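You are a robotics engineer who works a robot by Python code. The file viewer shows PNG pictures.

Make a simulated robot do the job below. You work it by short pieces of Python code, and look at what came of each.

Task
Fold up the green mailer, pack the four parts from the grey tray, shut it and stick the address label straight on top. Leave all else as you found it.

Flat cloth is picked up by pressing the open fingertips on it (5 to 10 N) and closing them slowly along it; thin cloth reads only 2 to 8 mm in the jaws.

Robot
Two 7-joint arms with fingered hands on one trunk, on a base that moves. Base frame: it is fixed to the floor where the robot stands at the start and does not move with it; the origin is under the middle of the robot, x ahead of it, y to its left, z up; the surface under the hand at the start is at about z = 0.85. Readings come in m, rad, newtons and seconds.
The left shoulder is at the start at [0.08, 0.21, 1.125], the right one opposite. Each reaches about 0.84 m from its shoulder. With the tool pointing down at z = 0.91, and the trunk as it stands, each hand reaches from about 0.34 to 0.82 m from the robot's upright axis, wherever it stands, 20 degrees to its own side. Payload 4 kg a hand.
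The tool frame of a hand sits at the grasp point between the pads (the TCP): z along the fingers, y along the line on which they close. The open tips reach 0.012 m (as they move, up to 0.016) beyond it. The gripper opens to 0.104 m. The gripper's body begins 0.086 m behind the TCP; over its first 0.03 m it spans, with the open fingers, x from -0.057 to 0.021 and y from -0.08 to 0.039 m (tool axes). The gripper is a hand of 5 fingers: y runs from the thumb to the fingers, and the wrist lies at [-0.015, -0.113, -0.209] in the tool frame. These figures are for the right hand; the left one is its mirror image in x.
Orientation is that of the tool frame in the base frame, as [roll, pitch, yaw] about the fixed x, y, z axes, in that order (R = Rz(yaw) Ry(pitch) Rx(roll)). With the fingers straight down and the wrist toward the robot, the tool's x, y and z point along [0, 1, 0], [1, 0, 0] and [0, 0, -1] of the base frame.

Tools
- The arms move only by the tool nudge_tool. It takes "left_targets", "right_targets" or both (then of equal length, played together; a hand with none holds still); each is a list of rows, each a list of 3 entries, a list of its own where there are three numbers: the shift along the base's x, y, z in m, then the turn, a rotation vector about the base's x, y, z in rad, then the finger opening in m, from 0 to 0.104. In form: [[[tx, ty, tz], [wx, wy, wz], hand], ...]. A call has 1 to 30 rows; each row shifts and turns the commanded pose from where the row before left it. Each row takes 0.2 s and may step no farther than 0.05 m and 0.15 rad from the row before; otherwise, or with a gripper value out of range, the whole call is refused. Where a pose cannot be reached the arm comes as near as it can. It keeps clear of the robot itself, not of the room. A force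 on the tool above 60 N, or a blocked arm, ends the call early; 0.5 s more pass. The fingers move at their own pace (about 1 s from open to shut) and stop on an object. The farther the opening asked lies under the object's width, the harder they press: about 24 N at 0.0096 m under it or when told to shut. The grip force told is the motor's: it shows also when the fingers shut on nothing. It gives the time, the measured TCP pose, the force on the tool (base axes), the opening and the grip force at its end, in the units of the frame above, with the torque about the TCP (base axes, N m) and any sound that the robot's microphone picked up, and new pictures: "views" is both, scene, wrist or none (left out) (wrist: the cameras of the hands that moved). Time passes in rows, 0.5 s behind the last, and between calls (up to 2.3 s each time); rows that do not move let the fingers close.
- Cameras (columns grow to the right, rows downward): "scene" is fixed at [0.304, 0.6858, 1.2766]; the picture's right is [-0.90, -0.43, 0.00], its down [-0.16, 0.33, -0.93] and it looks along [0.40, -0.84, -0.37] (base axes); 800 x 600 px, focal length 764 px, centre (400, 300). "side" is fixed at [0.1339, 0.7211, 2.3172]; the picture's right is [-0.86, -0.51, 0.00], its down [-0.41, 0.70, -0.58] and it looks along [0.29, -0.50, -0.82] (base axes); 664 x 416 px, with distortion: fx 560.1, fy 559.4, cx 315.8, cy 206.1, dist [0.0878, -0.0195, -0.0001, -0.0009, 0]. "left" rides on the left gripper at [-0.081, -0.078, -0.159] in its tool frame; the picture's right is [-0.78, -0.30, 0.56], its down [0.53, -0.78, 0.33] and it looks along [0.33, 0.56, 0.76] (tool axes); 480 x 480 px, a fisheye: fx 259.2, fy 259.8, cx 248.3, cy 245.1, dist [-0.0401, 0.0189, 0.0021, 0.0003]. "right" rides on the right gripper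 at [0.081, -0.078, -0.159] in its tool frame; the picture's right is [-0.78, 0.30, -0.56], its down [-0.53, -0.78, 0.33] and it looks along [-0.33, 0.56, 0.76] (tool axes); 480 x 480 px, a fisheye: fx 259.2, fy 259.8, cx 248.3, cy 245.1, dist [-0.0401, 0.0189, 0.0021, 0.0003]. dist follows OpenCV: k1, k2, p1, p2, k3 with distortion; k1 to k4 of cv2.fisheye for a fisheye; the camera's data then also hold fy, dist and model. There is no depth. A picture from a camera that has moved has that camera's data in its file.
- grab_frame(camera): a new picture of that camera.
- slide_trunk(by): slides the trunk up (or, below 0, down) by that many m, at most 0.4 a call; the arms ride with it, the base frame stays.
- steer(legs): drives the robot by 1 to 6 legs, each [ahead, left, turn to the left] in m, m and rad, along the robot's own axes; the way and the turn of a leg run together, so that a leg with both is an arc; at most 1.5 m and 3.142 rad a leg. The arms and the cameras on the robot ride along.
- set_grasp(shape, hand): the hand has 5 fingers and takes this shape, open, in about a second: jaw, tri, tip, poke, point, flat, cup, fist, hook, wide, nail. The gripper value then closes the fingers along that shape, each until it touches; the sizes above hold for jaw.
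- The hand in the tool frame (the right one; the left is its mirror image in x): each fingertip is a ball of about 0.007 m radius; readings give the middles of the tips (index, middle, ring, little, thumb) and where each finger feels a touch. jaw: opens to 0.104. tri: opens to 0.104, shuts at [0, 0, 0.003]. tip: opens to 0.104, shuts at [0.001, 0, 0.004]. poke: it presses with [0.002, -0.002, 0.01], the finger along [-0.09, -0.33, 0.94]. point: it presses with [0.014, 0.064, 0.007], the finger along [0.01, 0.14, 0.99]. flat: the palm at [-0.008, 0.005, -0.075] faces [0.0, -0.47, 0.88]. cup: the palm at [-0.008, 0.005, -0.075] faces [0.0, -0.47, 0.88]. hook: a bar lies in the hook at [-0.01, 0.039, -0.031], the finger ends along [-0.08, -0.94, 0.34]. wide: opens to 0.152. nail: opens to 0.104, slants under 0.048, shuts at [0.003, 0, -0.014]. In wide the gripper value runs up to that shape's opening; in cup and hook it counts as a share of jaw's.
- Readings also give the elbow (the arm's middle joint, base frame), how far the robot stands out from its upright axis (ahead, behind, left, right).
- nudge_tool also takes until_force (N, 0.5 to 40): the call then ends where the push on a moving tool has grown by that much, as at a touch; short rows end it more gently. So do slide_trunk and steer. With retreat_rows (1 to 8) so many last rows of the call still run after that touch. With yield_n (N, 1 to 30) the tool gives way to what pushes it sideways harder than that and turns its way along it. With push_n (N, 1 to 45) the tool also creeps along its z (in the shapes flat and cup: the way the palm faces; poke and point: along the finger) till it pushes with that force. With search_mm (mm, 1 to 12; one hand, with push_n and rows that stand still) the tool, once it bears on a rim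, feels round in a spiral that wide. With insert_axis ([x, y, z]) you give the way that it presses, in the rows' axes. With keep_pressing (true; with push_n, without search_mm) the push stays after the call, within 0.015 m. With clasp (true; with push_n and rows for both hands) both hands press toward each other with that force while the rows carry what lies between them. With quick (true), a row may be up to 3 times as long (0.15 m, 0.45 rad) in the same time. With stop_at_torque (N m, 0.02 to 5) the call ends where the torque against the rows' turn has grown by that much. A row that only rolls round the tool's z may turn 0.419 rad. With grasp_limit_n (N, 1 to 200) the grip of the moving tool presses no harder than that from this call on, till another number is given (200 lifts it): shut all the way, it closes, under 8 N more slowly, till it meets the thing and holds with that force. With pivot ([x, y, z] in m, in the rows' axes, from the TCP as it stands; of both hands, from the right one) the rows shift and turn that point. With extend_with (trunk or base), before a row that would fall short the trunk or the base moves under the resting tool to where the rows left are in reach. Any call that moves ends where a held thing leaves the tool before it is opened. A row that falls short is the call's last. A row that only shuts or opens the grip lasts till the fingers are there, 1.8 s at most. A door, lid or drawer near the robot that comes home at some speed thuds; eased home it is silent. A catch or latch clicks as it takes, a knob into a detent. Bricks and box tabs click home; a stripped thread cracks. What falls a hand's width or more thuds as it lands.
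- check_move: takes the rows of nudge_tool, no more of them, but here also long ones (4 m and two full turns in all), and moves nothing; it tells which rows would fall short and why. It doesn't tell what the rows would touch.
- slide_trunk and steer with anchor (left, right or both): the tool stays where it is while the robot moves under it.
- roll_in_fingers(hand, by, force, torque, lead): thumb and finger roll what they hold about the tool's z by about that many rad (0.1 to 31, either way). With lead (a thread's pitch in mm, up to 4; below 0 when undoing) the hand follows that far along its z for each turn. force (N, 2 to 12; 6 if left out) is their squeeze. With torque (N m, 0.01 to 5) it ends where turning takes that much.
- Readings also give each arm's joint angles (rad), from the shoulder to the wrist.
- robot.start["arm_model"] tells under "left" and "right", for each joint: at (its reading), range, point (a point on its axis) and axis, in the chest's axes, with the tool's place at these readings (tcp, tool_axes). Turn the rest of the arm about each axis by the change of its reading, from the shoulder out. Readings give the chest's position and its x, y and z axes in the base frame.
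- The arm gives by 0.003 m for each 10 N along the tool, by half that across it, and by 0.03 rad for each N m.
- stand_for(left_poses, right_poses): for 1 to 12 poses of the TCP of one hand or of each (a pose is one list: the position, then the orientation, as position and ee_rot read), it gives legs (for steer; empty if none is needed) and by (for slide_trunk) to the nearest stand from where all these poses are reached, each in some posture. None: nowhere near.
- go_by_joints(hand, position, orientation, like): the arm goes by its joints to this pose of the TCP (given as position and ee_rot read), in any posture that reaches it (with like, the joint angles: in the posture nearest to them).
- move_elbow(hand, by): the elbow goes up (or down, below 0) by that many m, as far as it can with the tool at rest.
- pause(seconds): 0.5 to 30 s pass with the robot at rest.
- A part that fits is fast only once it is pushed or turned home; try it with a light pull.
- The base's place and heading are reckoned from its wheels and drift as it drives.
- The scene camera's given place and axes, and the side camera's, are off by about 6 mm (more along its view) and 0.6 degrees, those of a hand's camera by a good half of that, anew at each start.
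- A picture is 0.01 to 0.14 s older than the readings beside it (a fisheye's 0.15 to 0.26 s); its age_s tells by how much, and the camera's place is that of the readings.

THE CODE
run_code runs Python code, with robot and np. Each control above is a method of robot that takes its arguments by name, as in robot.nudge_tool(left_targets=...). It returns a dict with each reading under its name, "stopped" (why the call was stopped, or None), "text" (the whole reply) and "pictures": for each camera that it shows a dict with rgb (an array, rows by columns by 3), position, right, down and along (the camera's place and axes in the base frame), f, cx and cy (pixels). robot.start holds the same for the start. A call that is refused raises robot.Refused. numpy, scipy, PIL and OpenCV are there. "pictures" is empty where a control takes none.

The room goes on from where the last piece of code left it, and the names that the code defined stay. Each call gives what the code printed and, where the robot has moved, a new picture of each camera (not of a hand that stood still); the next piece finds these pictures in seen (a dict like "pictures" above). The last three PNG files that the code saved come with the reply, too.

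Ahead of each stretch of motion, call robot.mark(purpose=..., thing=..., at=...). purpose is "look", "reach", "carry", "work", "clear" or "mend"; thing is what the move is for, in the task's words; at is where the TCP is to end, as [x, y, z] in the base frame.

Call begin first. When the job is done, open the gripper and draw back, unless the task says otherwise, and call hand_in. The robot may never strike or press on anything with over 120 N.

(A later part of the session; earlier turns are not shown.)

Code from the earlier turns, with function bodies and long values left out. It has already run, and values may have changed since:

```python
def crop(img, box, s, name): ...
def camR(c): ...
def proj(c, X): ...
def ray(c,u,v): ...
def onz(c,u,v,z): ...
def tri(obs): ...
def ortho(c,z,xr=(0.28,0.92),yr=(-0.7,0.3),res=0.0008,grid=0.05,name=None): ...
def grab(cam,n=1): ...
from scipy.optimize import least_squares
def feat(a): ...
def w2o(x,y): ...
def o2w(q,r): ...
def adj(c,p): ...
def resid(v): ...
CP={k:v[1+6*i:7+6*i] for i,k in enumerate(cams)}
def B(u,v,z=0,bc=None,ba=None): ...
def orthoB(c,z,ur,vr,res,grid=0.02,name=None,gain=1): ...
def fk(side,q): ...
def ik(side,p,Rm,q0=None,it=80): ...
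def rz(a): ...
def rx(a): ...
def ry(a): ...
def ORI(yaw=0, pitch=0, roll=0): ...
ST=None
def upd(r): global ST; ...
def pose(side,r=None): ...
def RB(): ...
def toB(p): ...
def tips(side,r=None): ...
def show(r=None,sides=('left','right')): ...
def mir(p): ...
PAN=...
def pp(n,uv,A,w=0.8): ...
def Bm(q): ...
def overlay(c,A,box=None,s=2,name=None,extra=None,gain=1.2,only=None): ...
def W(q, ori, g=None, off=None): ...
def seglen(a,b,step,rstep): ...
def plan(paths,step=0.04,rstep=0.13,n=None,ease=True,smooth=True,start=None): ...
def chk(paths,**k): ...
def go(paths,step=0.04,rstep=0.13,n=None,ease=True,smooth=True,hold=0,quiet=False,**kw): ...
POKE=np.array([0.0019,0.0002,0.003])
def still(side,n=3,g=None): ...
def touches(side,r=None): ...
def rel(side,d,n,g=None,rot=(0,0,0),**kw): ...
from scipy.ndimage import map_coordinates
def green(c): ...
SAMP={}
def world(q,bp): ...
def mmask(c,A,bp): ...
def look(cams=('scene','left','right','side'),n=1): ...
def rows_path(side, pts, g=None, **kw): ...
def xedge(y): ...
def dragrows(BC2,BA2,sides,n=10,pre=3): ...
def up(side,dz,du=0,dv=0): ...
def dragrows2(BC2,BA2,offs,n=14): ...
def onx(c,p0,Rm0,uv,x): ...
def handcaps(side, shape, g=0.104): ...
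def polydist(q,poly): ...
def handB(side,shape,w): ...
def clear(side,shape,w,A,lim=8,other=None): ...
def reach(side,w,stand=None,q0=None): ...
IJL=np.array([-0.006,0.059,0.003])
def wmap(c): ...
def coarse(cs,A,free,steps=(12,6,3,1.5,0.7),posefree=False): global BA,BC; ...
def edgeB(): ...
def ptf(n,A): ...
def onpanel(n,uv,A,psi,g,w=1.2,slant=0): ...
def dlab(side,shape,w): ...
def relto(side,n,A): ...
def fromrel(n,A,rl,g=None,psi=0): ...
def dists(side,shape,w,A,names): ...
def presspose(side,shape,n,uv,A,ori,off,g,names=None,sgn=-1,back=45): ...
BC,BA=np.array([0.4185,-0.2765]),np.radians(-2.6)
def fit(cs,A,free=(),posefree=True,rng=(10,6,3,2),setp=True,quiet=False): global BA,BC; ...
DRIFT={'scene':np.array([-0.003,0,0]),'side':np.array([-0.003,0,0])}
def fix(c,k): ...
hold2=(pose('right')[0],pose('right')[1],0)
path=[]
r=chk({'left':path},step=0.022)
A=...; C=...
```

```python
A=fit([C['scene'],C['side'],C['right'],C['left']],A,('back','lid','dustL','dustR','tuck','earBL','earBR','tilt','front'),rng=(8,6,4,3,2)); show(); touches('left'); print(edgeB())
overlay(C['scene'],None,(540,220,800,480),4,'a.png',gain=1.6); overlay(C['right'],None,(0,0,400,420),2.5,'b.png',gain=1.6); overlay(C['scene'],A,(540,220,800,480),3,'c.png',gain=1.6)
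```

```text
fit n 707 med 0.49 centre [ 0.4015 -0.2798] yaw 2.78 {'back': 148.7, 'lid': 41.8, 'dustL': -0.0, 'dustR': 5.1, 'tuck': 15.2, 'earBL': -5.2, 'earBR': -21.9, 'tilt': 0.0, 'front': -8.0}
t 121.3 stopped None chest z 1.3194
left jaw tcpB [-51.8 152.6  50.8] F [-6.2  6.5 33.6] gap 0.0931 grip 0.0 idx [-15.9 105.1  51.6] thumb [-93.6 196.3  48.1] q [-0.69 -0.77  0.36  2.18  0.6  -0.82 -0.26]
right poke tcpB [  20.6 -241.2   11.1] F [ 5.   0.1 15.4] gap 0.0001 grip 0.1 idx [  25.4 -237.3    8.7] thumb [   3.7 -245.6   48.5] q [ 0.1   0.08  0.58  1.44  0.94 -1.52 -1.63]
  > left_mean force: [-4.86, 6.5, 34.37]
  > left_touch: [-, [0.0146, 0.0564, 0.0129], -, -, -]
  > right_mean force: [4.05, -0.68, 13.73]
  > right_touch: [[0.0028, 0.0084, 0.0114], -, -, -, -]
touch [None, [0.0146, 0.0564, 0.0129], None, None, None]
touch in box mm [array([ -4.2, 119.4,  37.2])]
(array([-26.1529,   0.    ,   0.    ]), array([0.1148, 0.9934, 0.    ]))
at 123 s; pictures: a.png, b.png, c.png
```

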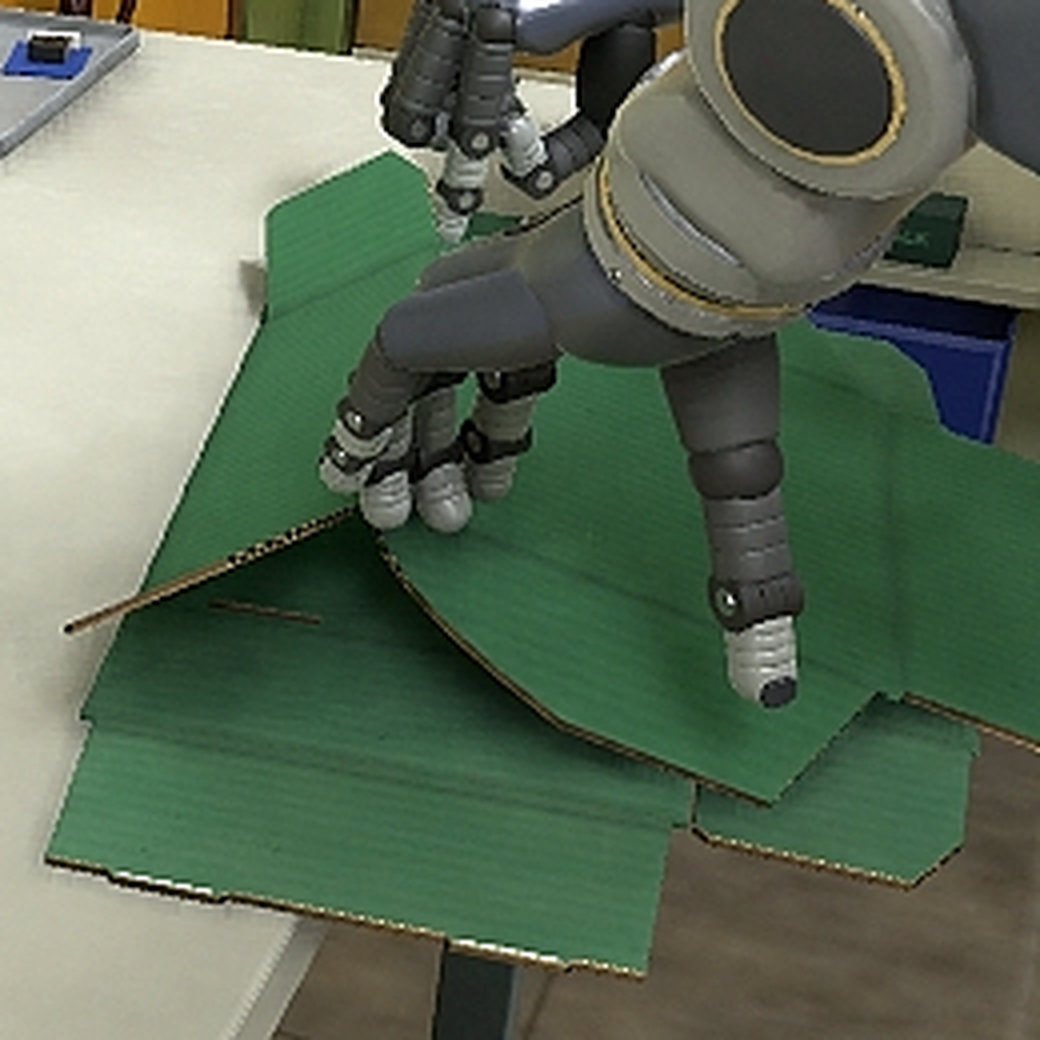

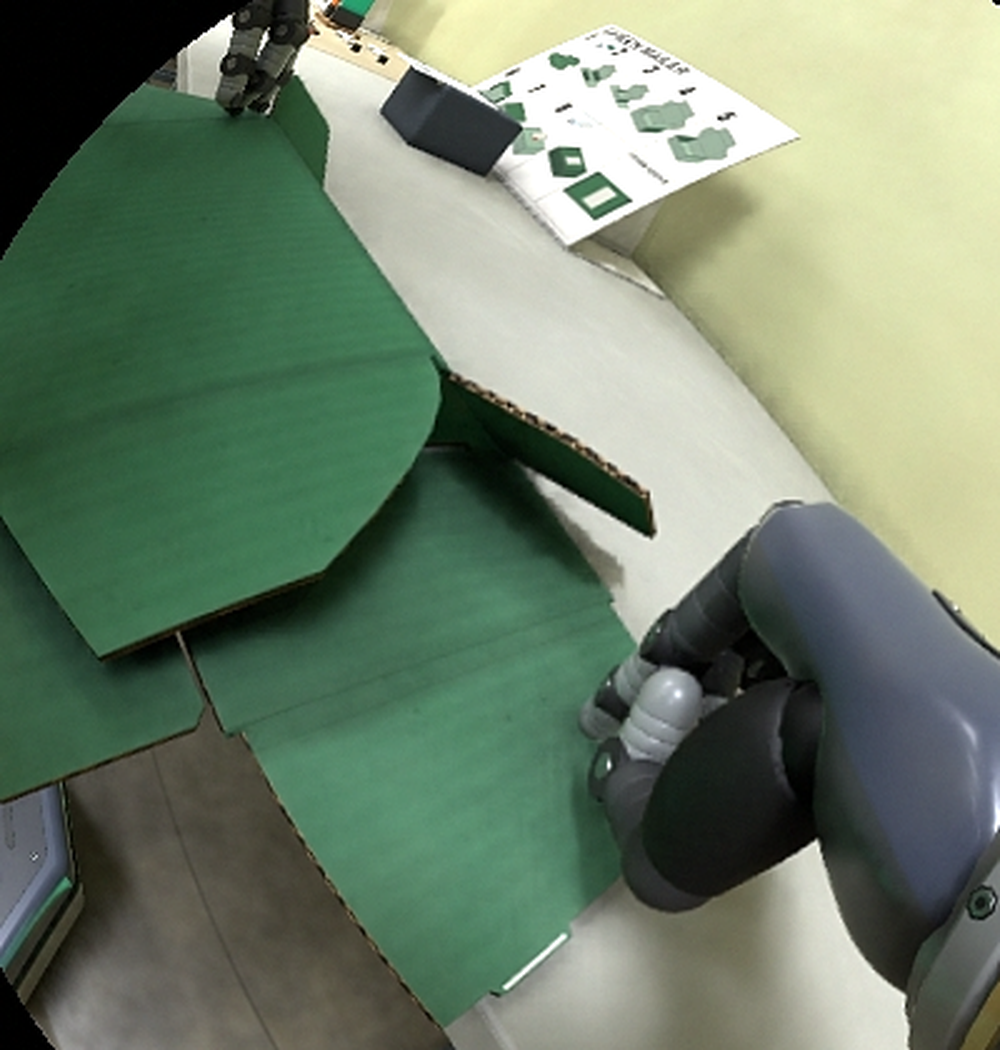

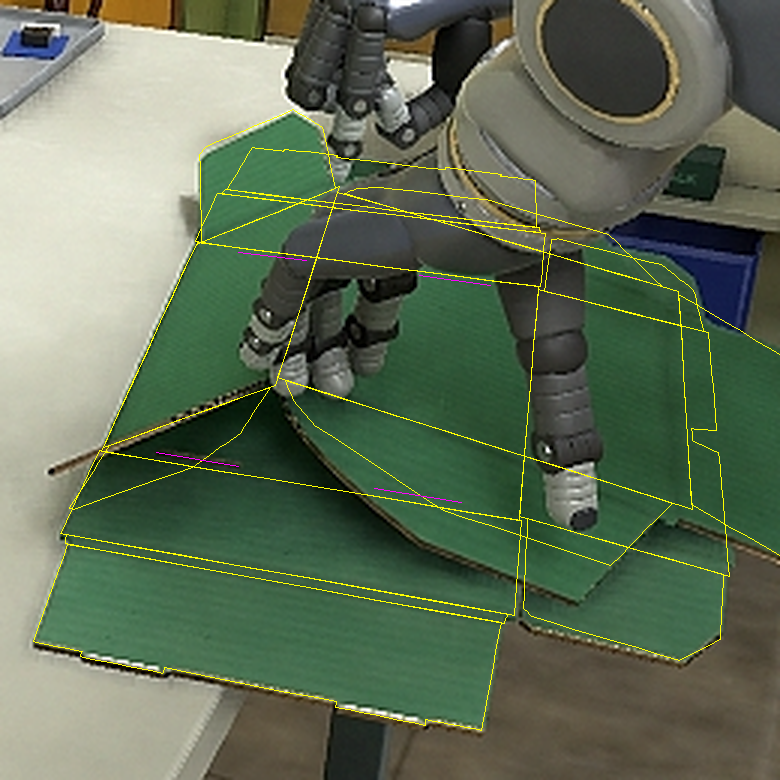

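```python
path=[up('left',16,0,0)]
for th,li,ori,uv in [(138,18,(-36,0,-22),(198,112)),(122,14,(-28,0,-34),(208,118)),(105,12,(-18,0,-46),(218,126))]:
    a={'back':th,'lid':li}; w,s,b=presspose('left','jaw','lid',uv,a,ori,IJL,0.104,['lid','dustL'],back=45); path.append(w)
    print(th,round(s),b[1:3],np.round(toB(w[0])*1e3))
robot.mark(purpose='clear',thing='green mailer back wall',at=list(path[-1][0]))
go({'left':path},step=0.02,hold=2)
C=look(); A=coarse([C['scene'],C['side'],C['right']],{'back':105,'lid':12,'earBL':-15,'earBR':-15},('back','lid','earBL','earBR'),steps=(8,4,2))
A=fit([C['scene'],C['side'],C['right']],A,('back','lid','dustL','dustR','tuck','earBL','earBR'),rng=(6,4,3,2))
```

```text
138 42 ('dustL', 'th2') [-44. 152. 107.]
122 45 ('dustL', 'th1') [-18. 152. 133.]
105 12 ('dustL', 'mid1') [-14. 150. 133.]
t 125.8 stopped None chest z 1.3185
left jaw tcpB [-14.7 155.  116.4] F [0.6 0.3 0.1] gap 0.0946 grip 0.2 idx [ 38.7 128.4 115.5] thumb [-70.7 175.  120. ] q [-0.48 -0.68  0.64  2.11  1.25 -1.07 -0.1 ]
  > left_mean force: [0.28, -0.05, 0.56]
  > right_mean force: [2.02, 0.08, 13.02]
  > right_touch: [[0.0049, 0.0032, 0.0092], -, -, -, -]
coarse [ 0.4015 -0.2798] 2.78 {'back': 113.0, 'lid': 0.0, 'earBL': -21.0, 'earBR': -11.0}
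fit n 444 med 0.41 centre [ 0.4049 -0.2832] yaw 0.89 {'back': 110.9, 'lid': 19.6, 'dustL': 9.9, 'dustR': 4.1, 'tuck': -36.7, 'earBL': -11.6, 'earBR': -11.0}
at 127 s; pictures: scene, left, side
```

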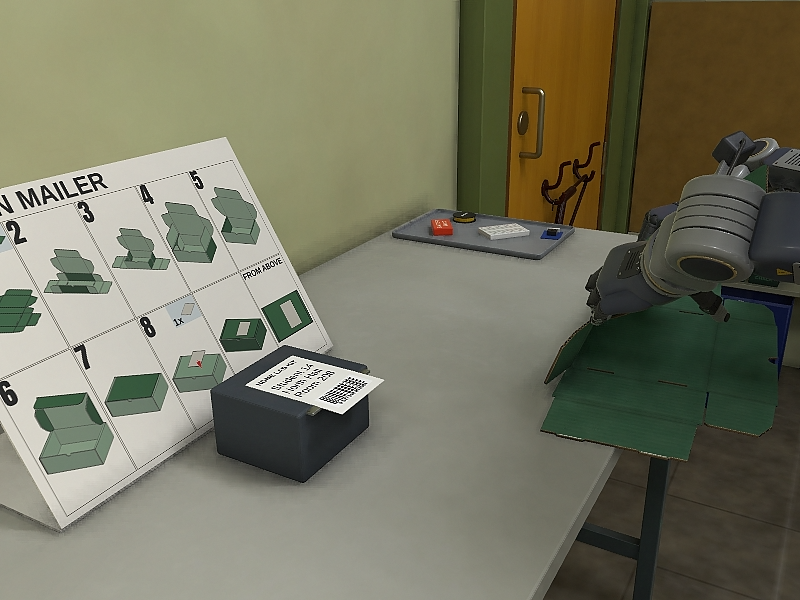

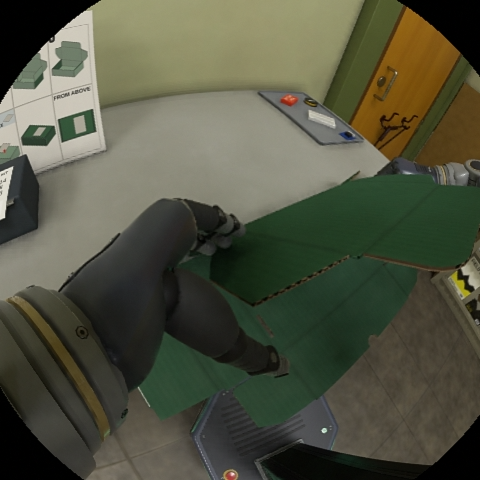

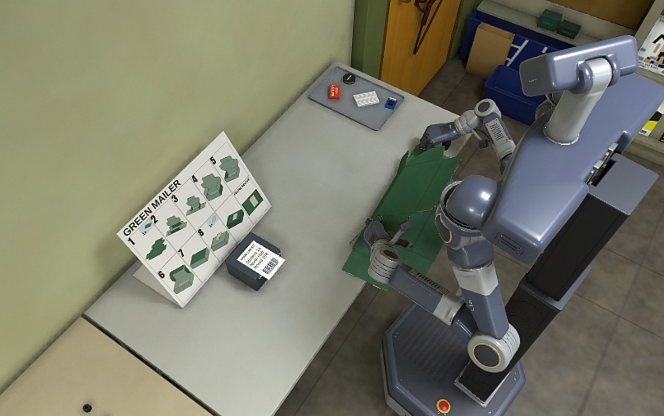

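```python
cs=[C['scene'],C['side'],C['right'],C['left']]
A=coarse(cs,{'back':112,'lid':30,'earBL':-12,'earBR':-11,'dustL':5},('back','lid','tuck','dustL','dustR'),steps=(8,4,2))
A=fit(cs,A,('back','lid','dustL','dustR','tuck','earBL','earBR'),rng=(6,4,3,2)); show(); print(edgeB())
overlay(C['right'],A,(0,0,400,420),2,'b.png',gain=1.6); overlay(C['left'],A,(120,130,480,450),2.4,'a.png',gain=1.8)
```

```text
coarse [ 0.4049 -0.2832] 0.89 {'back': 110.0, 'lid': 26.0, 'tuck': 0.0, 'dustL': 5.0, 'dustR': 2.0}
fit n 649 med 0.44 centre [ 0.4052 -0.2826] yaw 0.85 {'back': 108.2, 'lid': 29.2, 'dustL': 8.8, 'dustR': 1.9, 'tuck': -4.6, 'earBL': -9.9, 'earBR': -11.5}
t 125.8 stopped None chest z 1.3185
left jaw tcpB [-23.4 157.3 116.4] F [0.6 0.3 0.1] gap 0.0946 grip 0.2 idx [ 30.7 132.5 115.5] thumb [-80.1 175.4 120. ] q [-0.48 -0.68  0.64  2.11  1.25 -1.07 -0.1 ]
right poke tcpB [  26.9 -238.6   10.5] F [ 1.  -0.4 14.3] gap 0.0001 grip 0.0 idx [  25.3 -237.4    6.9] thumb [  10.5 -243.6   48. ] q [ 0.1   0.08  0.58  1.45  0.94 -1.53 -1.62]
  > left_mean force: [0.28, -0.05, 0.56]
  > right_mean force: [2.02, 0.08, 13.02]
  > right_touch: [[0.0049, 0.0032, 0.0092], -, -, -, -]
(array([-29.8912,   0.    ,   0.    ]), array([0.0813, 0.9967, 0.    ]))
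at 127 s; pictures: b.png, a.png
```

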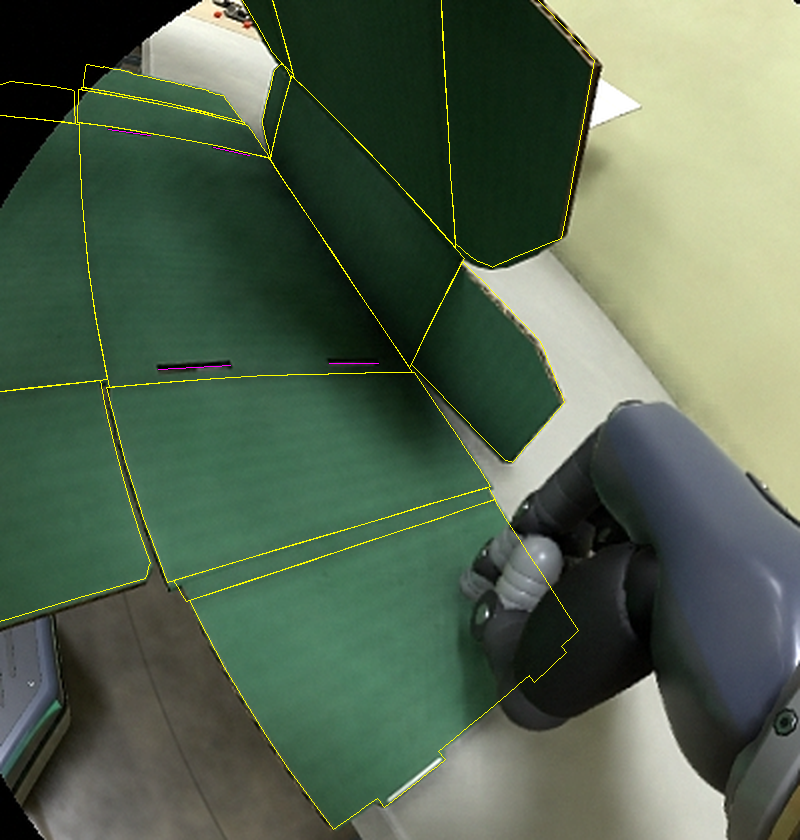

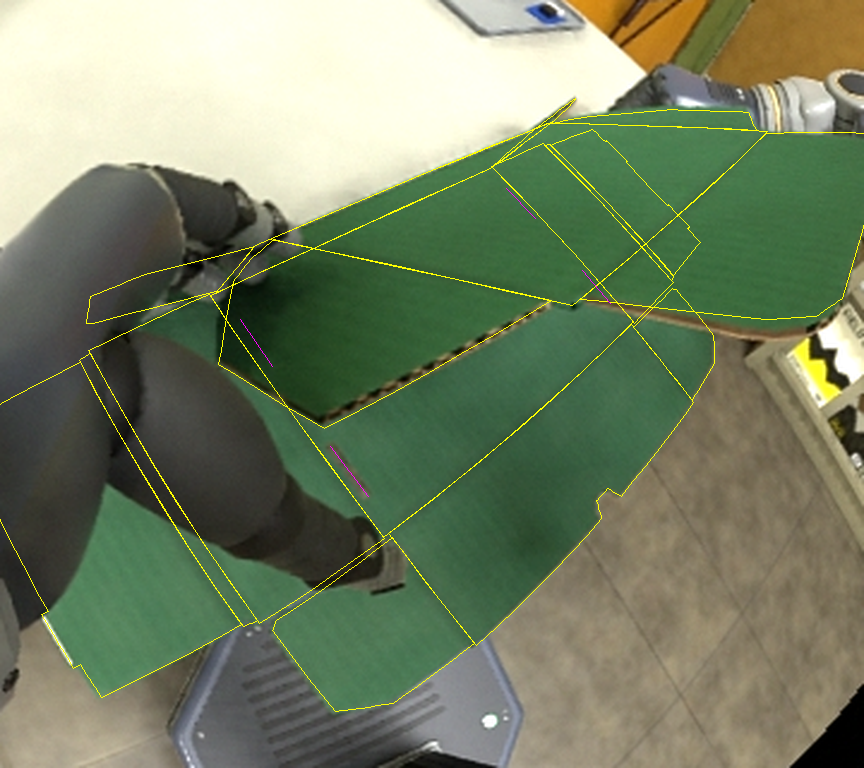

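```python
def sdist(side,shape,w,A,names,parts):
    # signed: + if the part is on its wanted side. parts: prefix -> +1 (inner face) / -1 (outer face)
    Xw,X,Rr,Nn=handB(side,shape,w); out={}
    for pre,sg in parts.items():
        m=np.array([n.startswith(pre) for n in Nn]); best=(1e9,)
        for n in names:
            Rp,tp=ptf(n,A); q=(X[m]-tp)@Rp; d=polydist(q,PAN[n][3]); inside=d<=np.abs(q[:,2]-1.2)-1.2+1e-6
            d=np.where(inside&((q[:,2]-1.2)*sg<0)&(np.abs(q[:,2])<25),-d-2.4,d)-Rr[m]; j=d.argmin()
            if d[j]<best[0]: best=(d[j],n,np.array(Nn)[m][j],np.round(q[j]))
        out[pre]=best
    return out
RING=lambda g: np.array([0.0275,g/2+0.0075,0.0])
def forkpose(th,ph,g=0.03,roll=-80,rr=168,vv=116,p0=None):
    a=dict(A); a.update(back=th,lid=ph,dustL=3)
    def mk(x): return W(pp('lid',[(rr,vv)],a,x[1])[0],(0,x[0],roll),g,RING(g))
    def f(x):
        o=sdist('left','jaw',mk(x),a,['lid','dustL','back'],{'th':1,('idx','mid','ring','lit'):-1}); return [v[0] for v in o.values()]
    s=least_squares(f,[th+ph-127.5,-12],diff_step=1e-2,x_scale=[1,1]); w=mk(s.x)
    return w,s.x,a,sdist('left','jaw',w,a,['lid','dustL','back'],{'th':1,('idx','mid','ring','lit'):-1})
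hold3=W((15,20,9.5),(65,19,0),0,POKE); print(reach('right',hold3))
FK_=[]
for th,ph in [(100,24),(90,15),(90,0),(90,-20),(90,-45)]:
    w,x,a,o=forkpose(th,ph); FK_.append(w); print(th,ph,np.round(x,1),np.round(toB(w[0])*1e3),reach('left',w),[(round(v[0],1),)+tuple(v[1:]) for v in o.values()]); print('    ',clear('left','jaw',w,a,lim=3,other=('right','poke',hold3)),'| hold',clear('right','poke',hold3,a,lim=6))
```

```text
e0.000 q[ 0.2 -0.1 -0.3  1.6  0.9 -1.3 -1.4]
100 24 [ 5.7 -8.2] [ 41. 111. 116.] e0.000 q[-1.2 -0.8  0.5  1.7  0.2  0.5  1.6] [(np.float64(-0.0), 'dustL', np.str_('th0'), array([232., 177.,  16.])), (np.float64(0.0), 'dustL', np.str_('lit1'), array([157., 132.,  -4.]))]
     earBL:lit1 -2; dustL:th0 -0; dustL:lit1 0; earBL:lit0 1; dustL:ring1 1; lid:ring1 2; | hold lid:palm -15; lid:lit0 -10; dustR:flange -9; lid:flange -7; back:lit0 -4; back:lit1 -2; lid:ring0 -1; floor:idx1 -0; table:idx1 2; lid:lit1 2; tuck:flange 6;
90 15 [-13.3  -8.2] [ 68. 111. 123.] e0.000 q[-0.9  0.9  2.5  1.8  0.4 -2.  -0.6] [(np.float64(0.0), 'dustL', np.str_('th0'), array([232., 177.,  16.])), (np.float64(0.0), 'dustL', np.str_('lit1'), array([157., 132.,  -4.]))]
     earBL:lit1 -2; dustL:th0 0; dustL:lit1 0; earBL:lit0 0; dustL:ring1 1; lid:ring1 2; | hold floor:idx1 -0; table:idx1 2; lid:palm 3;
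90 0 [-28.3  -8.2] [ 81. 111. 124.] e0.000 q[-0.9  0.9  2.3  1.8  0.3 -1.9 -0.3] [(np.float64(0.0), 'dustL', np.str_('th0'), array([232., 177.,  16.])), (np.float64(0.0), 'dustL', np.str_('lit1'), array([157., 132.,  -4.]))]
     earBL:lit1 -3; earBL:lit0 -2; dustL:th0 0; dustL:lit1 0; dustL:ring1 1; lid:ring1 2; | hold floor:idx1 -0; table:idx1 2;
90 -20 [-48.3  -8.2] [ 97. 111. 121.] e0.000 q[-0.9  0.9  2.1  1.8  0.1 -1.9  0.1] [(np.float64(0.0), 'dustL', np.str_('th0'), array([232., 177.,  16.])), (np.float64(0.0), 'dustL', np.str_('lit1'), array([157., 132.,  -4.]))]
     earBL:lit0 -5; earBL:lit1 -4; dustL:lit1 0; dustL:th0 0; dustL:ring1 1; lid:ring1 2; | hold floor:idx1 -0; table:idx1 2;
90 -45 [-73.3  -8.2] [115. 111. 109.] e0.000 q[-0.7  0.7  1.8  1.6 -0.  -2.   0.6] [(np.float64(0.0), 'dustL', np.str_('th0'), array([232., 177.,  16.])), (np.float64(0.0), 'dustL', np.str_('lit1'), array([157., 132.,  -4.]))]
     earBL:lit0 -8; earBL:lit1 -7; dustL:lit1 0; dustL:th0 0; dustL:ring1 1; lid:ring1 2; | hold floor:idx1 -0; table:idx1 2;
at 127 s; pictures: none, as the robot has not moved
```

```python
def forkrel(a,g,slant,psi,rr,vv,x):
    Rp,tp=ptf('lid',a); Rm=Rp@ry(-x[0])@rx(slant)@ORI(0,-90,-90+psi)
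    return W(pp('lid',[(rr,vv)],a,x[1])[0],Rm,g,RING(g))
parts={'th2':1,('ring','lit','mid','idx'):-1}
a=dict(A); a.update(back=90,lid=-45,dustL=3)
res=[]
for g in (0.02,0.035):
  for slant in (-25,-12,0,12,25):
    for psi in (0,15):
      for rr in (175,185):
        f=lambda x:[v[0] for v in sdist('left','jaw',forkrel(a,g,slant,psi,rr,112,x),a,['lid','dustL'],parts).values()]
        s=least_squares(f,[-35,-10],diff_step=1e-2,max_nfev=12); w=forkrel(a,g,slant,psi,rr,112,s.x)
        o=sdist('left','jaw',w,a,['lid','dustL'],parts); o2=sdist('left','jaw',w,a,['lid','dustL','earBL','back'],{('th0','th1','palm'):1}); o3=dists('left','jaw',w,a,['earBL','back'])
        v=list(o.values()); print(g,slant,psi,rr,np.round(s.x),'th',v[0][3][:2],'back',v[1][2],v[1][3][:2],'base %.0f'%list(o2.values())[0][0],'ear %.0f'%o3[0],'res %.1f'%np.abs(s.fun).max())
```

```text
0.02 -25 0 175 [-22.  -7.] th [212. 147.] back ring1 [175. 112.] base -39 ear -9 res 0.0
0.02 -25 0 185 [-22.  -7.] th [222. 147.] back ring1 [185. 112.] base -30 ear -2 res 0.0
0.02 -25 15 175 [-25.  -7.] th [218. 140.] back ring1 [175. 112.] base -41 ear 4 res 0.0
0.02 -25 15 185 [-25.  -7.] th [228. 140.] back ring1 [185. 112.] base -25 ear 12 res 0.0
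0.02 -12 0 175 [-26.  -9.] th [215. 117.] back lit1 [160. 124.] base -13 ear -13 res 0.0
0.02 -12 0 185 [-26.  -9.] th [225. 117.] back lit1 [170. 124.] base -10 ear -4 res 0.0
0.02 -12 15 175 [-30.  -8.] th [222. 132.] back lit1 [163. 128.] base -20 ear 3 res 0.0
0.02 -12 15 185 [-30.  -8.] th [232. 132.] back lit1 [173. 128.] base -20 ear 12 res 0.0
0.02 0 0 175 [-23. -11.] th [214. 109.] back lit1 [161. 125.] base 0 ear -9 res 0.0
0.02 0 0 185 [-23. -11.] th [224. 109.] back lit1 [171. 125.] base 1 ear -0 res 0.0
0.02 0 15 175 [-26. -10.] th [214. 102.] back lit1 [165. 128.] base -7 ear 4 res 0.0
0.02 0 15 185 [-26. -10.] th [224. 102.] back lit1 [175. 128.] base -7 ear 12 res 0.0
0.02 12 0 175 [-19. -13.] th [212. 102.] back lit1 [162. 125.] base 2 ear -7 res 0.0
0.02 12 0 185 [-19. -13.] th [222. 102.] back lit1 [172. 125.] base -0 ear 3 res 0.0
0.02 12 15 175 [-19. -12.] th [210.  95.] back lit1 [165. 128.] base -39 ear 5 res 0.0
0.02 12 15 185 [-19. -12.] th [220.  95.] back lit1 [175. 128.] base -39 ear 14 res 0.0
0.02 25 0 175 [ 14. -28.] th [194.  94.] back idx0 [201. 165.] base 1 ear -10 res 2.4
0.02 25 0 185 [ -9. -17.] th [217.  94.] back idx0 [220. 181.] base -9 ear 4 res 6.7
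0.02 25 15 175 [-14. -14.] th [207.  88.] back idx0 [229. 171.] base -22 ear 5 res 2.9
0.02 25 15 185 [-17. -13.] th [218.  88.] back mid0 [224. 178.] base -24 ear 15 res 3.8
0.035 -25 0 175 [-32.  -9.] th [221. 152.] back lit1 [159. 124.] base -32 ear -15 res 0.0
0.035 -25 0 185 [-32.  -9.] th [231. 152.] back lit1 [169. 124.] base -39 ear -9 res 0.0
0.035 -25 15 175 [-36.  -7.] th [227. 145.] back ring1 [175. 112.] base -25 ear 2 res 0.0
0.035 -25 15 185 [-36.  -7.] th [237. 145.] back ring1 [185. 112.] base -25 ear 10 res 0.0
0.035 -12 0 175 [-36. -12.] th [227. 142.] back lit1 [161. 125.] base -14 ear -10 res 0.0
0.035 -12 0 185 [-36. -13.] th [237. 142.] back lit1 [171. 125.] base -14 ear -2 res 0.0
0.035 -12 15 175 [-39. -10.] th [232. 134.] back lit1 [164. 129.] base -22 ear 2 res 0.0
0.035 -12 15 185 [-39. -10.] th [242. 134.] back lit1 [174. 129.] base -22 ear 10 res 0.0
0.035 0 0 175 [-36. -15.] th [227. 109.] back lit1 [162. 126.] base -6 ear -7 res 0.0
0.035 0 0 185 [-36. -15.] th [237. 109.] back lit1 [172. 126.] base -6 ear 3 res 0.0
0.035 0 15 175 [-39. -13.] th [234. 123.] back lit1 [166. 129.] base -19 ear 4 res 0.0
0.035 0 15 185 [-39. -13.] th [244. 123.] back lit1 [176. 129.] base -19 ear 13 res 0.0
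0.035 12 0 175 [-32. -17.] th [224.  99.] back lit1 [163. 132.] base 0 ear -2 res 0.0
0.035 12 0 185 [-31. -18.] th [234.  99.] back lit1 [173. 145.] base 0 ear 7 res 0.0
0.035 12 15 175 [-33. -15.] th [223.  92.] back lit1 [168. 129.] base -5 ear 7 res 0.0
0.035 12 15 185 [-33. -15.] th [233.  92.] back lit1 [178. 129.] base -5 ear 16 res 0.0
0.035 25 0 175 [  7. -37.] th [197.  88.] back idx0 [203. 173.] base -1 ear -9 res 0.0
0.035 25 0 185 [-21. -24.] th [226.  88.] back idx0 [226. 177.] base -12 ear 9 res 2.3
0.035 25 15 175 [-21. -20.] th [214.  82.] back mid0 [217. 175.] base -29 ear 8 res 0.5
0.035 25 15 185 [-10. -27.] th [218.  82.] back mid0 [223. 175.] base -25 ear 17 res 0.9
at 127 s; pictures: none, as the robot has not moved
```

```python
def AA(**k): a=dict(A); a.update(k); return a
G_=0.025
f=lambda x:[v[0] for v in sdist('left','jaw',forkrel(a,G_,6,3,184,114,x),a,['lid','dustL'],parts).values()]
a=AA(back=90,lid=-45,dustL=3); XF=least_squares(f,[-30,-12],diff_step=1e-2,max_nfev=15).x; print(XF)
w1=forkrel(AA(back=104,lid=27,dustL=5),0.06,0,22,196,122,[-8,-25])
w2=forkrel(AA(back=90,lid=15,dustL=5),G_,6,3,184,114,XF+[4,-2])
for w,a in ((w1,AA(back=106,lid=28)),(w2,AA(back=90,lid=15))): print(np.round(toB(w[0])*1e3),clear('left','jaw',w,a,lim=5))
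hold3=W((12,15,9.5),(62,19,0),0,POKE); print(clear('right','poke',hold3,AA(back=90,lid=15),lim=10))
r=chk({'left':[w1,w2]},step=0.02)
if r['text'].startswith('every'):
    robot.mark(purpose='work',thing='green mailer lid (stand it up)',at=list(w2[0]))
    go({'left':[w1,w2]},step=0.02,hold=2); touches('left')
    C=look(); cs=[C['scene'],C['side'],C['right'],C['left']]
    A=coarse(cs[:3],AA(back=90,lid=15),('back','lid'),steps=(8,4,2))
    A=fit(cs,A,('back','lid','dustL','dustR','tuck','earBL','earBR'),rng=(6,4,3,2))
```

```text
[-26.4727 -13.0848]
[  7. 112. 123.] dustL:th0 3;
[ 71. 110. 139.] dustL:th0 -0; lid:th2 1; dustL:th2 3; dustL:th1 4; dustL:lit1 4;
floor:idx1 -0; table:idx1 2; lid:palm 8;
14 rows: every row is in reach
left fingertips at the last pose, as now bent (base frame): [[0.531, -0.166, 0.987], [0.529, -0.167, 0.97], [0.527, -0.162, 0.953], [0.52, -0.143, 0.94], [0.414, -0.179, 0.996]]
t 133.3 stopped None chest z 1.319
left jaw tcpB [ 68.7 109.9 139.6] F [-0.3  1.6 -0.3] gap 0.0201 grip 2.5 idx [ 81.8 108.2 144.3] thumb [ 56.5 107.6 141.2] q [-0.32 -0.53  0.35  1.78  1.94 -0.65 -0.26]
  > left_mean force: [0.57, 0.16, 0.25]
  > left_touch: [-, -, [0.0288, 0.0113, 0.0006], -, [-0.0031, -0.0056, 0.0025]]
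  > right_mean force: [-3.69, -2.35, 14.2]
  > right_touch: [[0.0036, 0.0064, 0.0111], -, -, -, -]
touch [None, None, [0.0288, 0.0113, 0.0006], None, [-0.0031, -0.0056, 0.0025]]
touch in box mm [array([ 76.1, 111.9, 109.6]), array([ 63.8, 106.7, 143.2])]
coarse [ 0.4052 -0.2826] 0.85 {'back': 86.0, 'lid': 21.0}
fit n 737 med 0.5 centre [ 0.4048 -0.2821] yaw 1.25 {'back': 85.9, 'lid': 20.2, 'dustL': 5.5, 'dustR': -0.3, 'tuck': -6.6, 'earBL': -10.5, 'earBR': -10.8}
at 133 s; pictures: scene, left, side
```

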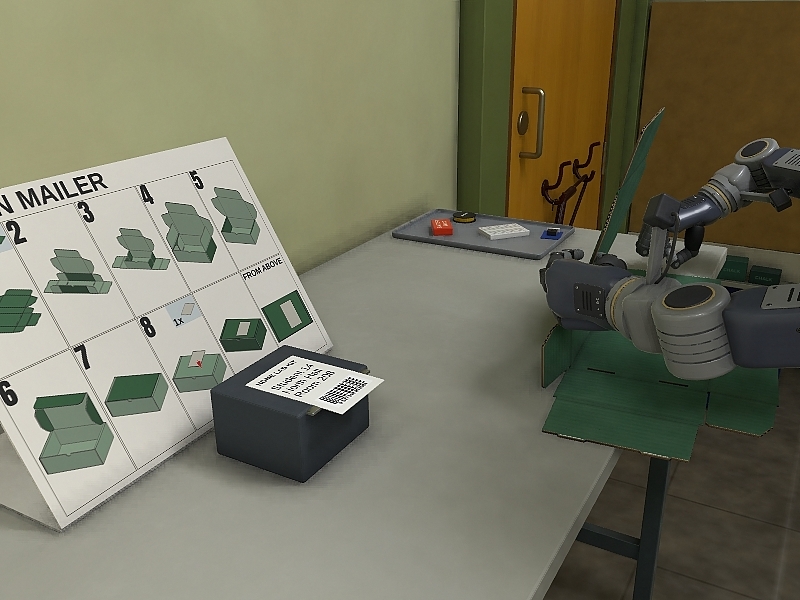

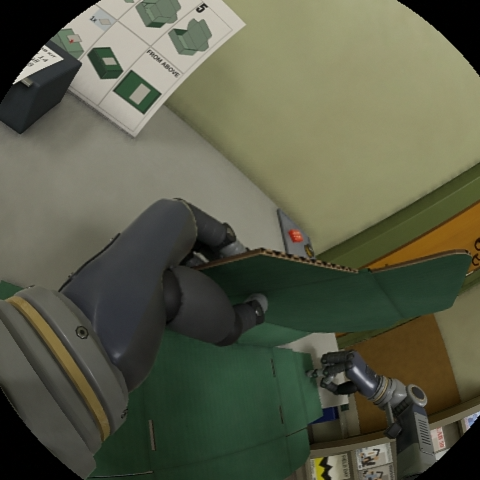

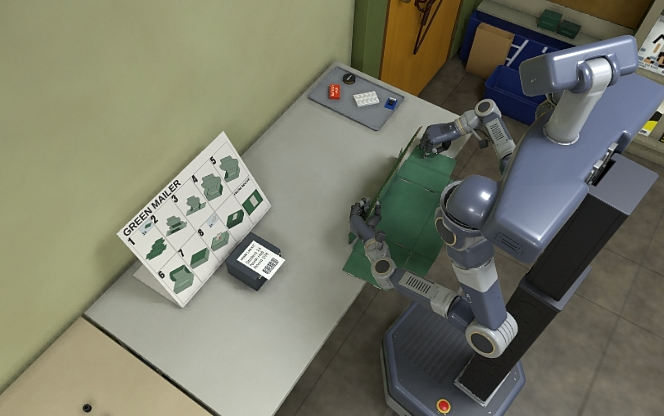

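```python
HO=(62,19,0); hold3=W((8,15,9.5),HO,0,POKE)
pr=[up('right',8),up('right',24,-14,12),W((-8,-90,34),(52,19,0),0,POKE),W((5,10,24),HO,0,POKE),W((8,15,15),HO,0,POKE)]
lw=(pose('left')[0],pose('left')[1],G_)
for w in pr: print(clear('right','poke',w,A,lim=10,other=('left','jaw',lw)))
robot.mark(purpose='reach',thing='green mailer (hold the floor)',at=list(hold3[0]))
rel('right',(0,0,7),3)
go({'right':pr[1:]},step=0.035)
upd(robot.nudge_tool(right_targets=[[[0,0,-0.002],[0,0,0],0]]*2+[[[0,0,0],[0,0,0],0]]*3,push_n=15,keep_pressing=True,insert_axis=[0,0,-1]))
C=look(); cs=[C['scene'],C['side'],C['right'],C['left']]
A=fit(cs,A,('back','lid','dustL','dustR','tuck','earBL','earBR'),rng=(10,6,4,3,2)); show(); print(edgeB())
```

```text
innerR:idx1 6; table:idx1 8;



floor:idx1 5; table:idx1 7;
t 134.7 stopped stopped in row 3 (left hand): the held thing left the tool; the commanded pose is now the measured one chest z 1.3196
right poke tcpB [  24.6 -239.    12. ] F [0.5 0.1 0.8] gap 0.0001 grip 0.1 idx [  29.3 -233.     9.3] thumb [   8.5 -243.8   49.6] q [ 0.1   0.08  0.58  1.46  0.93 -1.54 -1.61]
  > right_touch: [[0.0017, 0.0043, 0.0098], -, -, -, -]
touch [[0.0017, 0.0043, 0.0098], None, None, None, None]
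touch in box mm [array([  29.3, -233.3,    4.1])]
t 137.1 stopped None chest z 1.3196
right poke tcpB [ 8.9 14.  17.4] F [-0.3 -0.1 -0.3] gap 0.0001 grip 0.1 idx [ 7.8 16.1 14.6] thumb [-3.7  2.6 55. ] q [-0.24 -0.14  0.08  1.66  0.96 -1.2  -1.38]
fit n 666 med 0.49 centre [ 0.4054 -0.2812] yaw 2.02 {'back': 85.8, 'lid': 20.5, 'dustL': 6.7, 'dustR': 1.3, 'tuck': -0.2, 'earBL': -10.0, 'earBR': -10.1}
t 138.5 stopped None chest z 1.3177
left jaw tcpB [ 70.9 107.7 139.7] F [-0.3  0.4  0.3] gap 0.0266 grip 0.1 idx [ 90.8 104.8 143. ] thumb [ 51.6 102.5 141.7] q [-0.32 -0.53  0.35  1.78  1.94 -0.65 -0.26]
right poke tcpB [ 8.9 12.8 10.3] F [-2.4 -2.3 13.8] gap 0.0001 grip 0.2 idx [ 6.2 14.2  7.1] thumb [-4.1  1.3 47.7] q [-0.23 -0.14  0.08  1.63  0.99 -1.18 -1.41]
  > left_mean force: [-0.34, -0.09, 0.2]
  > right_mean force: [-1.18, -1.9, 16.42]
  > right_touch: [[0.0044, 0.0028, 0.0096], -, -, -, -]
(array([-30.0957,   0.    ,   0.    ]), array([0.1018, 0.9948, 0.    ]))
at 139 s; pictures: scene, right, left, side
```

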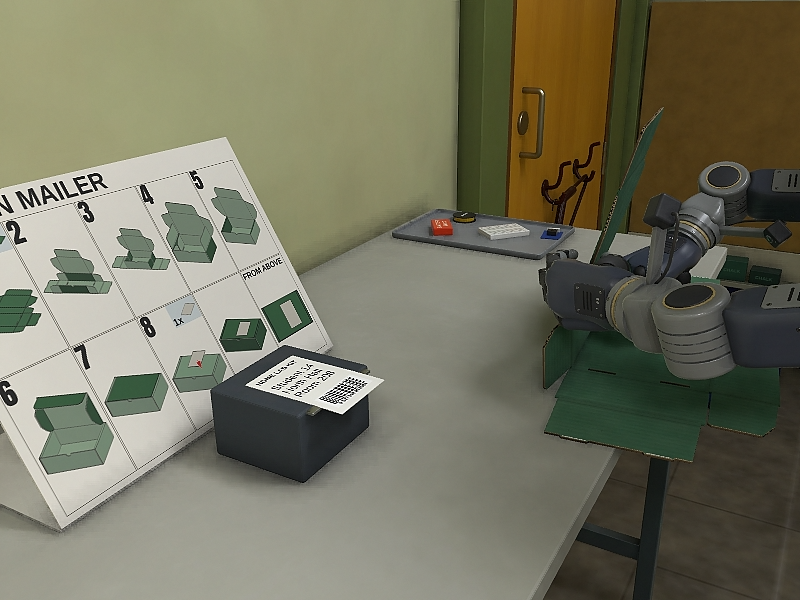

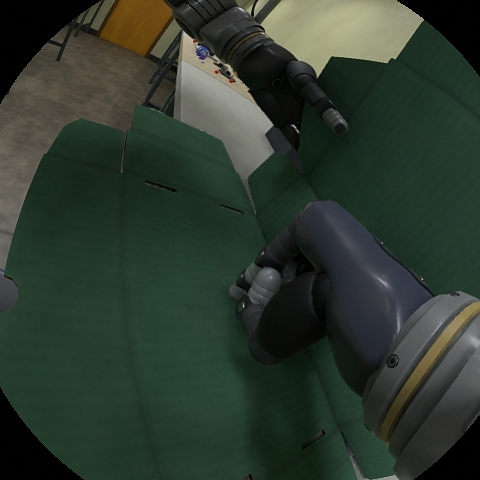

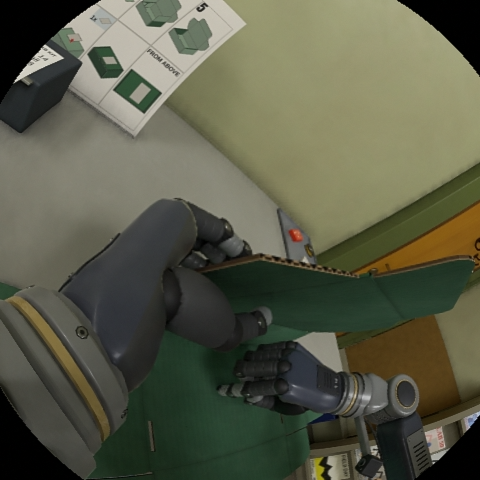

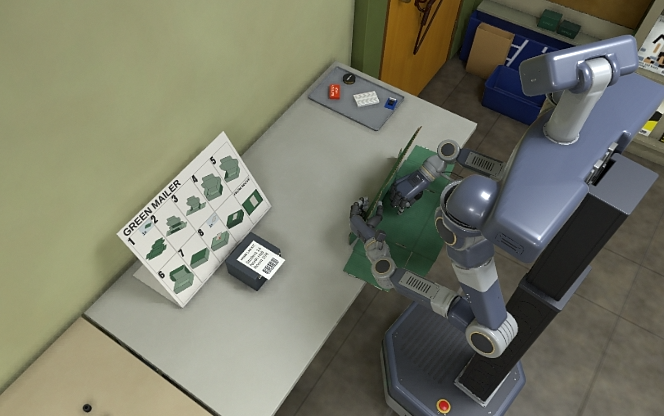

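```python
path=[forkrel(AA(back=th,lid=ph,dustL=5),G_,6,3,180,114,XF) for th,ph in [(89,12),(91,-5),(92,-20),(92,-35),(92,-48)]]
for w in path[-2:]: print(np.round(toB(w[0])*1e3),dlab('left','jaw',w))
r=chk({'left':path},step=0.02,rstep=0.1)
if r['text'].startswith('every'):
    robot.mark(purpose='work',thing='green mailer lid (bend it back)',at=list(path[-1][0]))
    go({'left':path},step=0.02,rstep=0.1,hold=2,stop_at_torque=0.55); touches('left'); print(ST['left_torque'])
    C=look(); cs=[C['scene'],C['side'],C['right'],C['left']]
    A=coarse(cs[:3],AA(back=90,lid=-30),('back','lid'),steps=(8,4,2))
    A=fit(cs,A,('back','lid','dustL','dustR','tuck','earBL','earBR'),rng=(6,4,3,2))
```

```text
[116. 110. 121.] label 177
[125. 110. 111.] label 160
14 rows: every row is in reach
left fingertips at the last pose, as now bent (base frame): [[0.537, -0.167, 0.944], [0.521, -0.168, 0.939], [0.506, -0.163, 0.933], [0.492, -0.151, 0.929], [0.52, -0.172, 0.979]]
t 142.2 stopped None chest z 1.3174
left jaw tcpB [126.7 111.1 113.6] F [ 6.3  2.8 16.7] gap 0.0238 grip 0.0 idx [138.4 110.2  96.5] thumb [121.1 105.1 132.8] q [-0.73  0.07  1.09  1.74  0.75 -1.62  1.38]
  > left_mean force: [6.65, 2.64, 16.56]
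  > left_touch: [-, -, -, [0.0532, 0.0358, -0.044], [-0.0148, -0.0203, -0.0719]]
  > right_mean force: [-2.59, -1.99, 14.71]
  > right_touch: [[0.0054, 0.0033, 0.0113], -, -, -, -]
touch [None, None, None, [0.0532, 0.0358, -0.044], [-0.0148, -0.0203, -0.0719]]
touch in box mm [array([ 87. , 162.3,  70.6]), array([135.6, 178.7, 147.5])]
[1.08, 0.06, -0.09]
coarse [ 0.4054 -0.2812] 2.02 {'back': 90.0, 'lid': -40.0}
fit n 654 med 0.5 centre [ 0.4049 -0.2815] yaw 1.89 {'back': 89.5, 'lid': -39.3, 'dustL': 3.0, 'dustR': -0.8, 'tuck': -0.6, 'earBL': -4.1, 'earBR': -8.5}
at 142 s; pictures: scene, left, side
```

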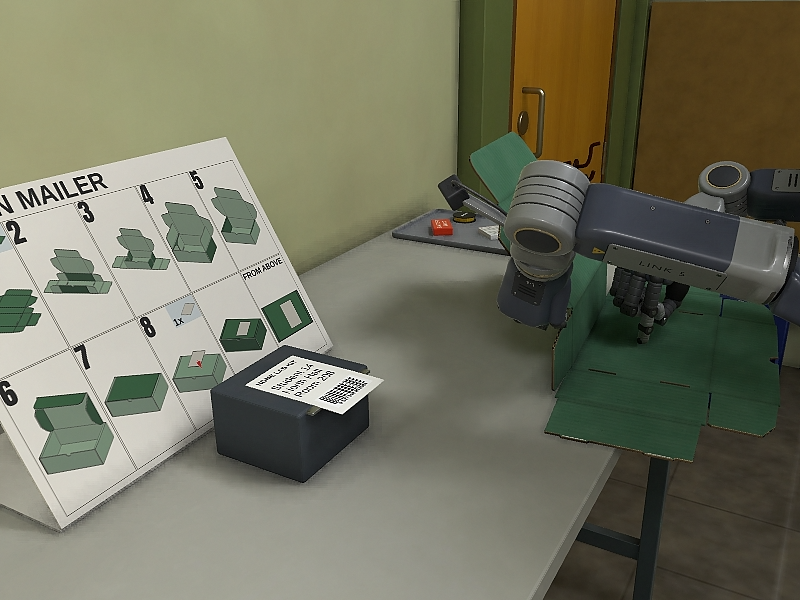

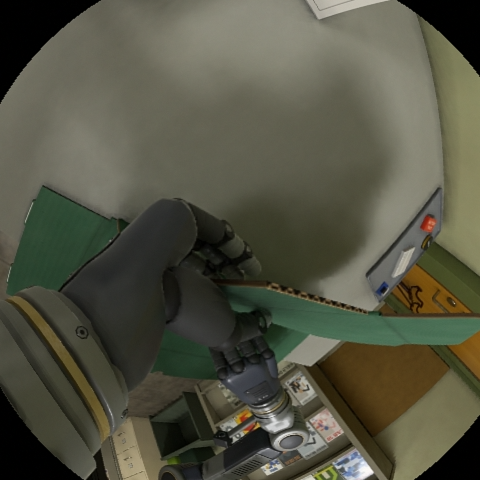

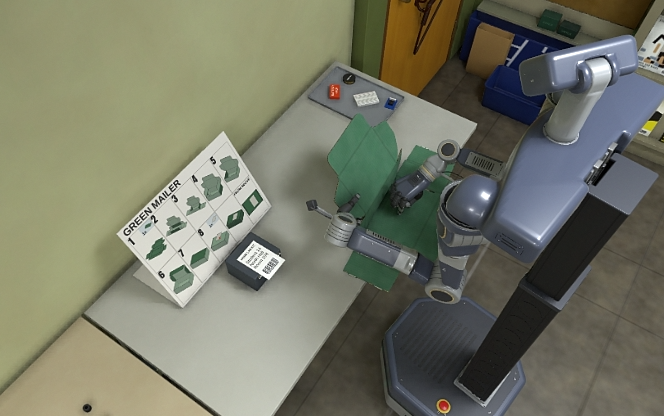

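```python
w0=up('left',10,-3,0)
w1=forkrel(AA(back=90,lid=-18),0.06,4,12,196,125,[-12,-28])
w2=forkrel(AA(back=90,lid=-12),0.085,0,20,196,205,[-5,-42])
for w in (w1,w2): print(np.round(toB(w[0])*1e3),clear('left','jaw',w,AA(back=90,lid=-15),lim=6),dlab('left','jaw',w))
robot.mark(purpose='clear',thing='green mailer lid',at=list(w2[0]))
go({'left':[w0,w1,w2]},step=0.025,rstep=0.12,hold=1); touches('left')
C=look(); cs=[C['scene'],C['side'],C['right'],C['left']]
A=coarse(cs[:3],AA(back=90,lid=-20),('back','lid'),steps=(8,4,2))
A=fit(cs,A,('back','lid','dustL','dustR','tuck','earBL','earBR'),rng=(6,4,3,2))
```

```text
[101. 117. 149.]  label 185
[ 89. 196. 147.]  label 133
t 145.3 stopped None chest z 1.3173
left jaw tcpB [ 86.  195.7 143.7] F [0.1 0.3 0.6] gap 0.0849 grip 0.1 idx [134.2 189.  132.9] thumb [ 36.4 194.3 158.9] q [-0.73 -0.49  1.07  1.84  1.48 -1.12  0.31]
  > right_touch: [[0.0052, 0.0039, 0.0111], -, -, -, -]
touch None
touch in box mm []
coarse [ 0.4049 -0.2815] 1.89 {'back': 80.0, 'lid': -18.0}
fit n 643 med 0.47 centre [ 0.404  -0.2804] yaw 1.83 {'back': 75.5, 'lid': -11.4, 'dustL': 4.4, 'dustR': -1.8, 'tuck': 2.0, 'earBL': -8.4, 'earBR': -13.1}
at 145 s; pictures: scene, left, side
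```

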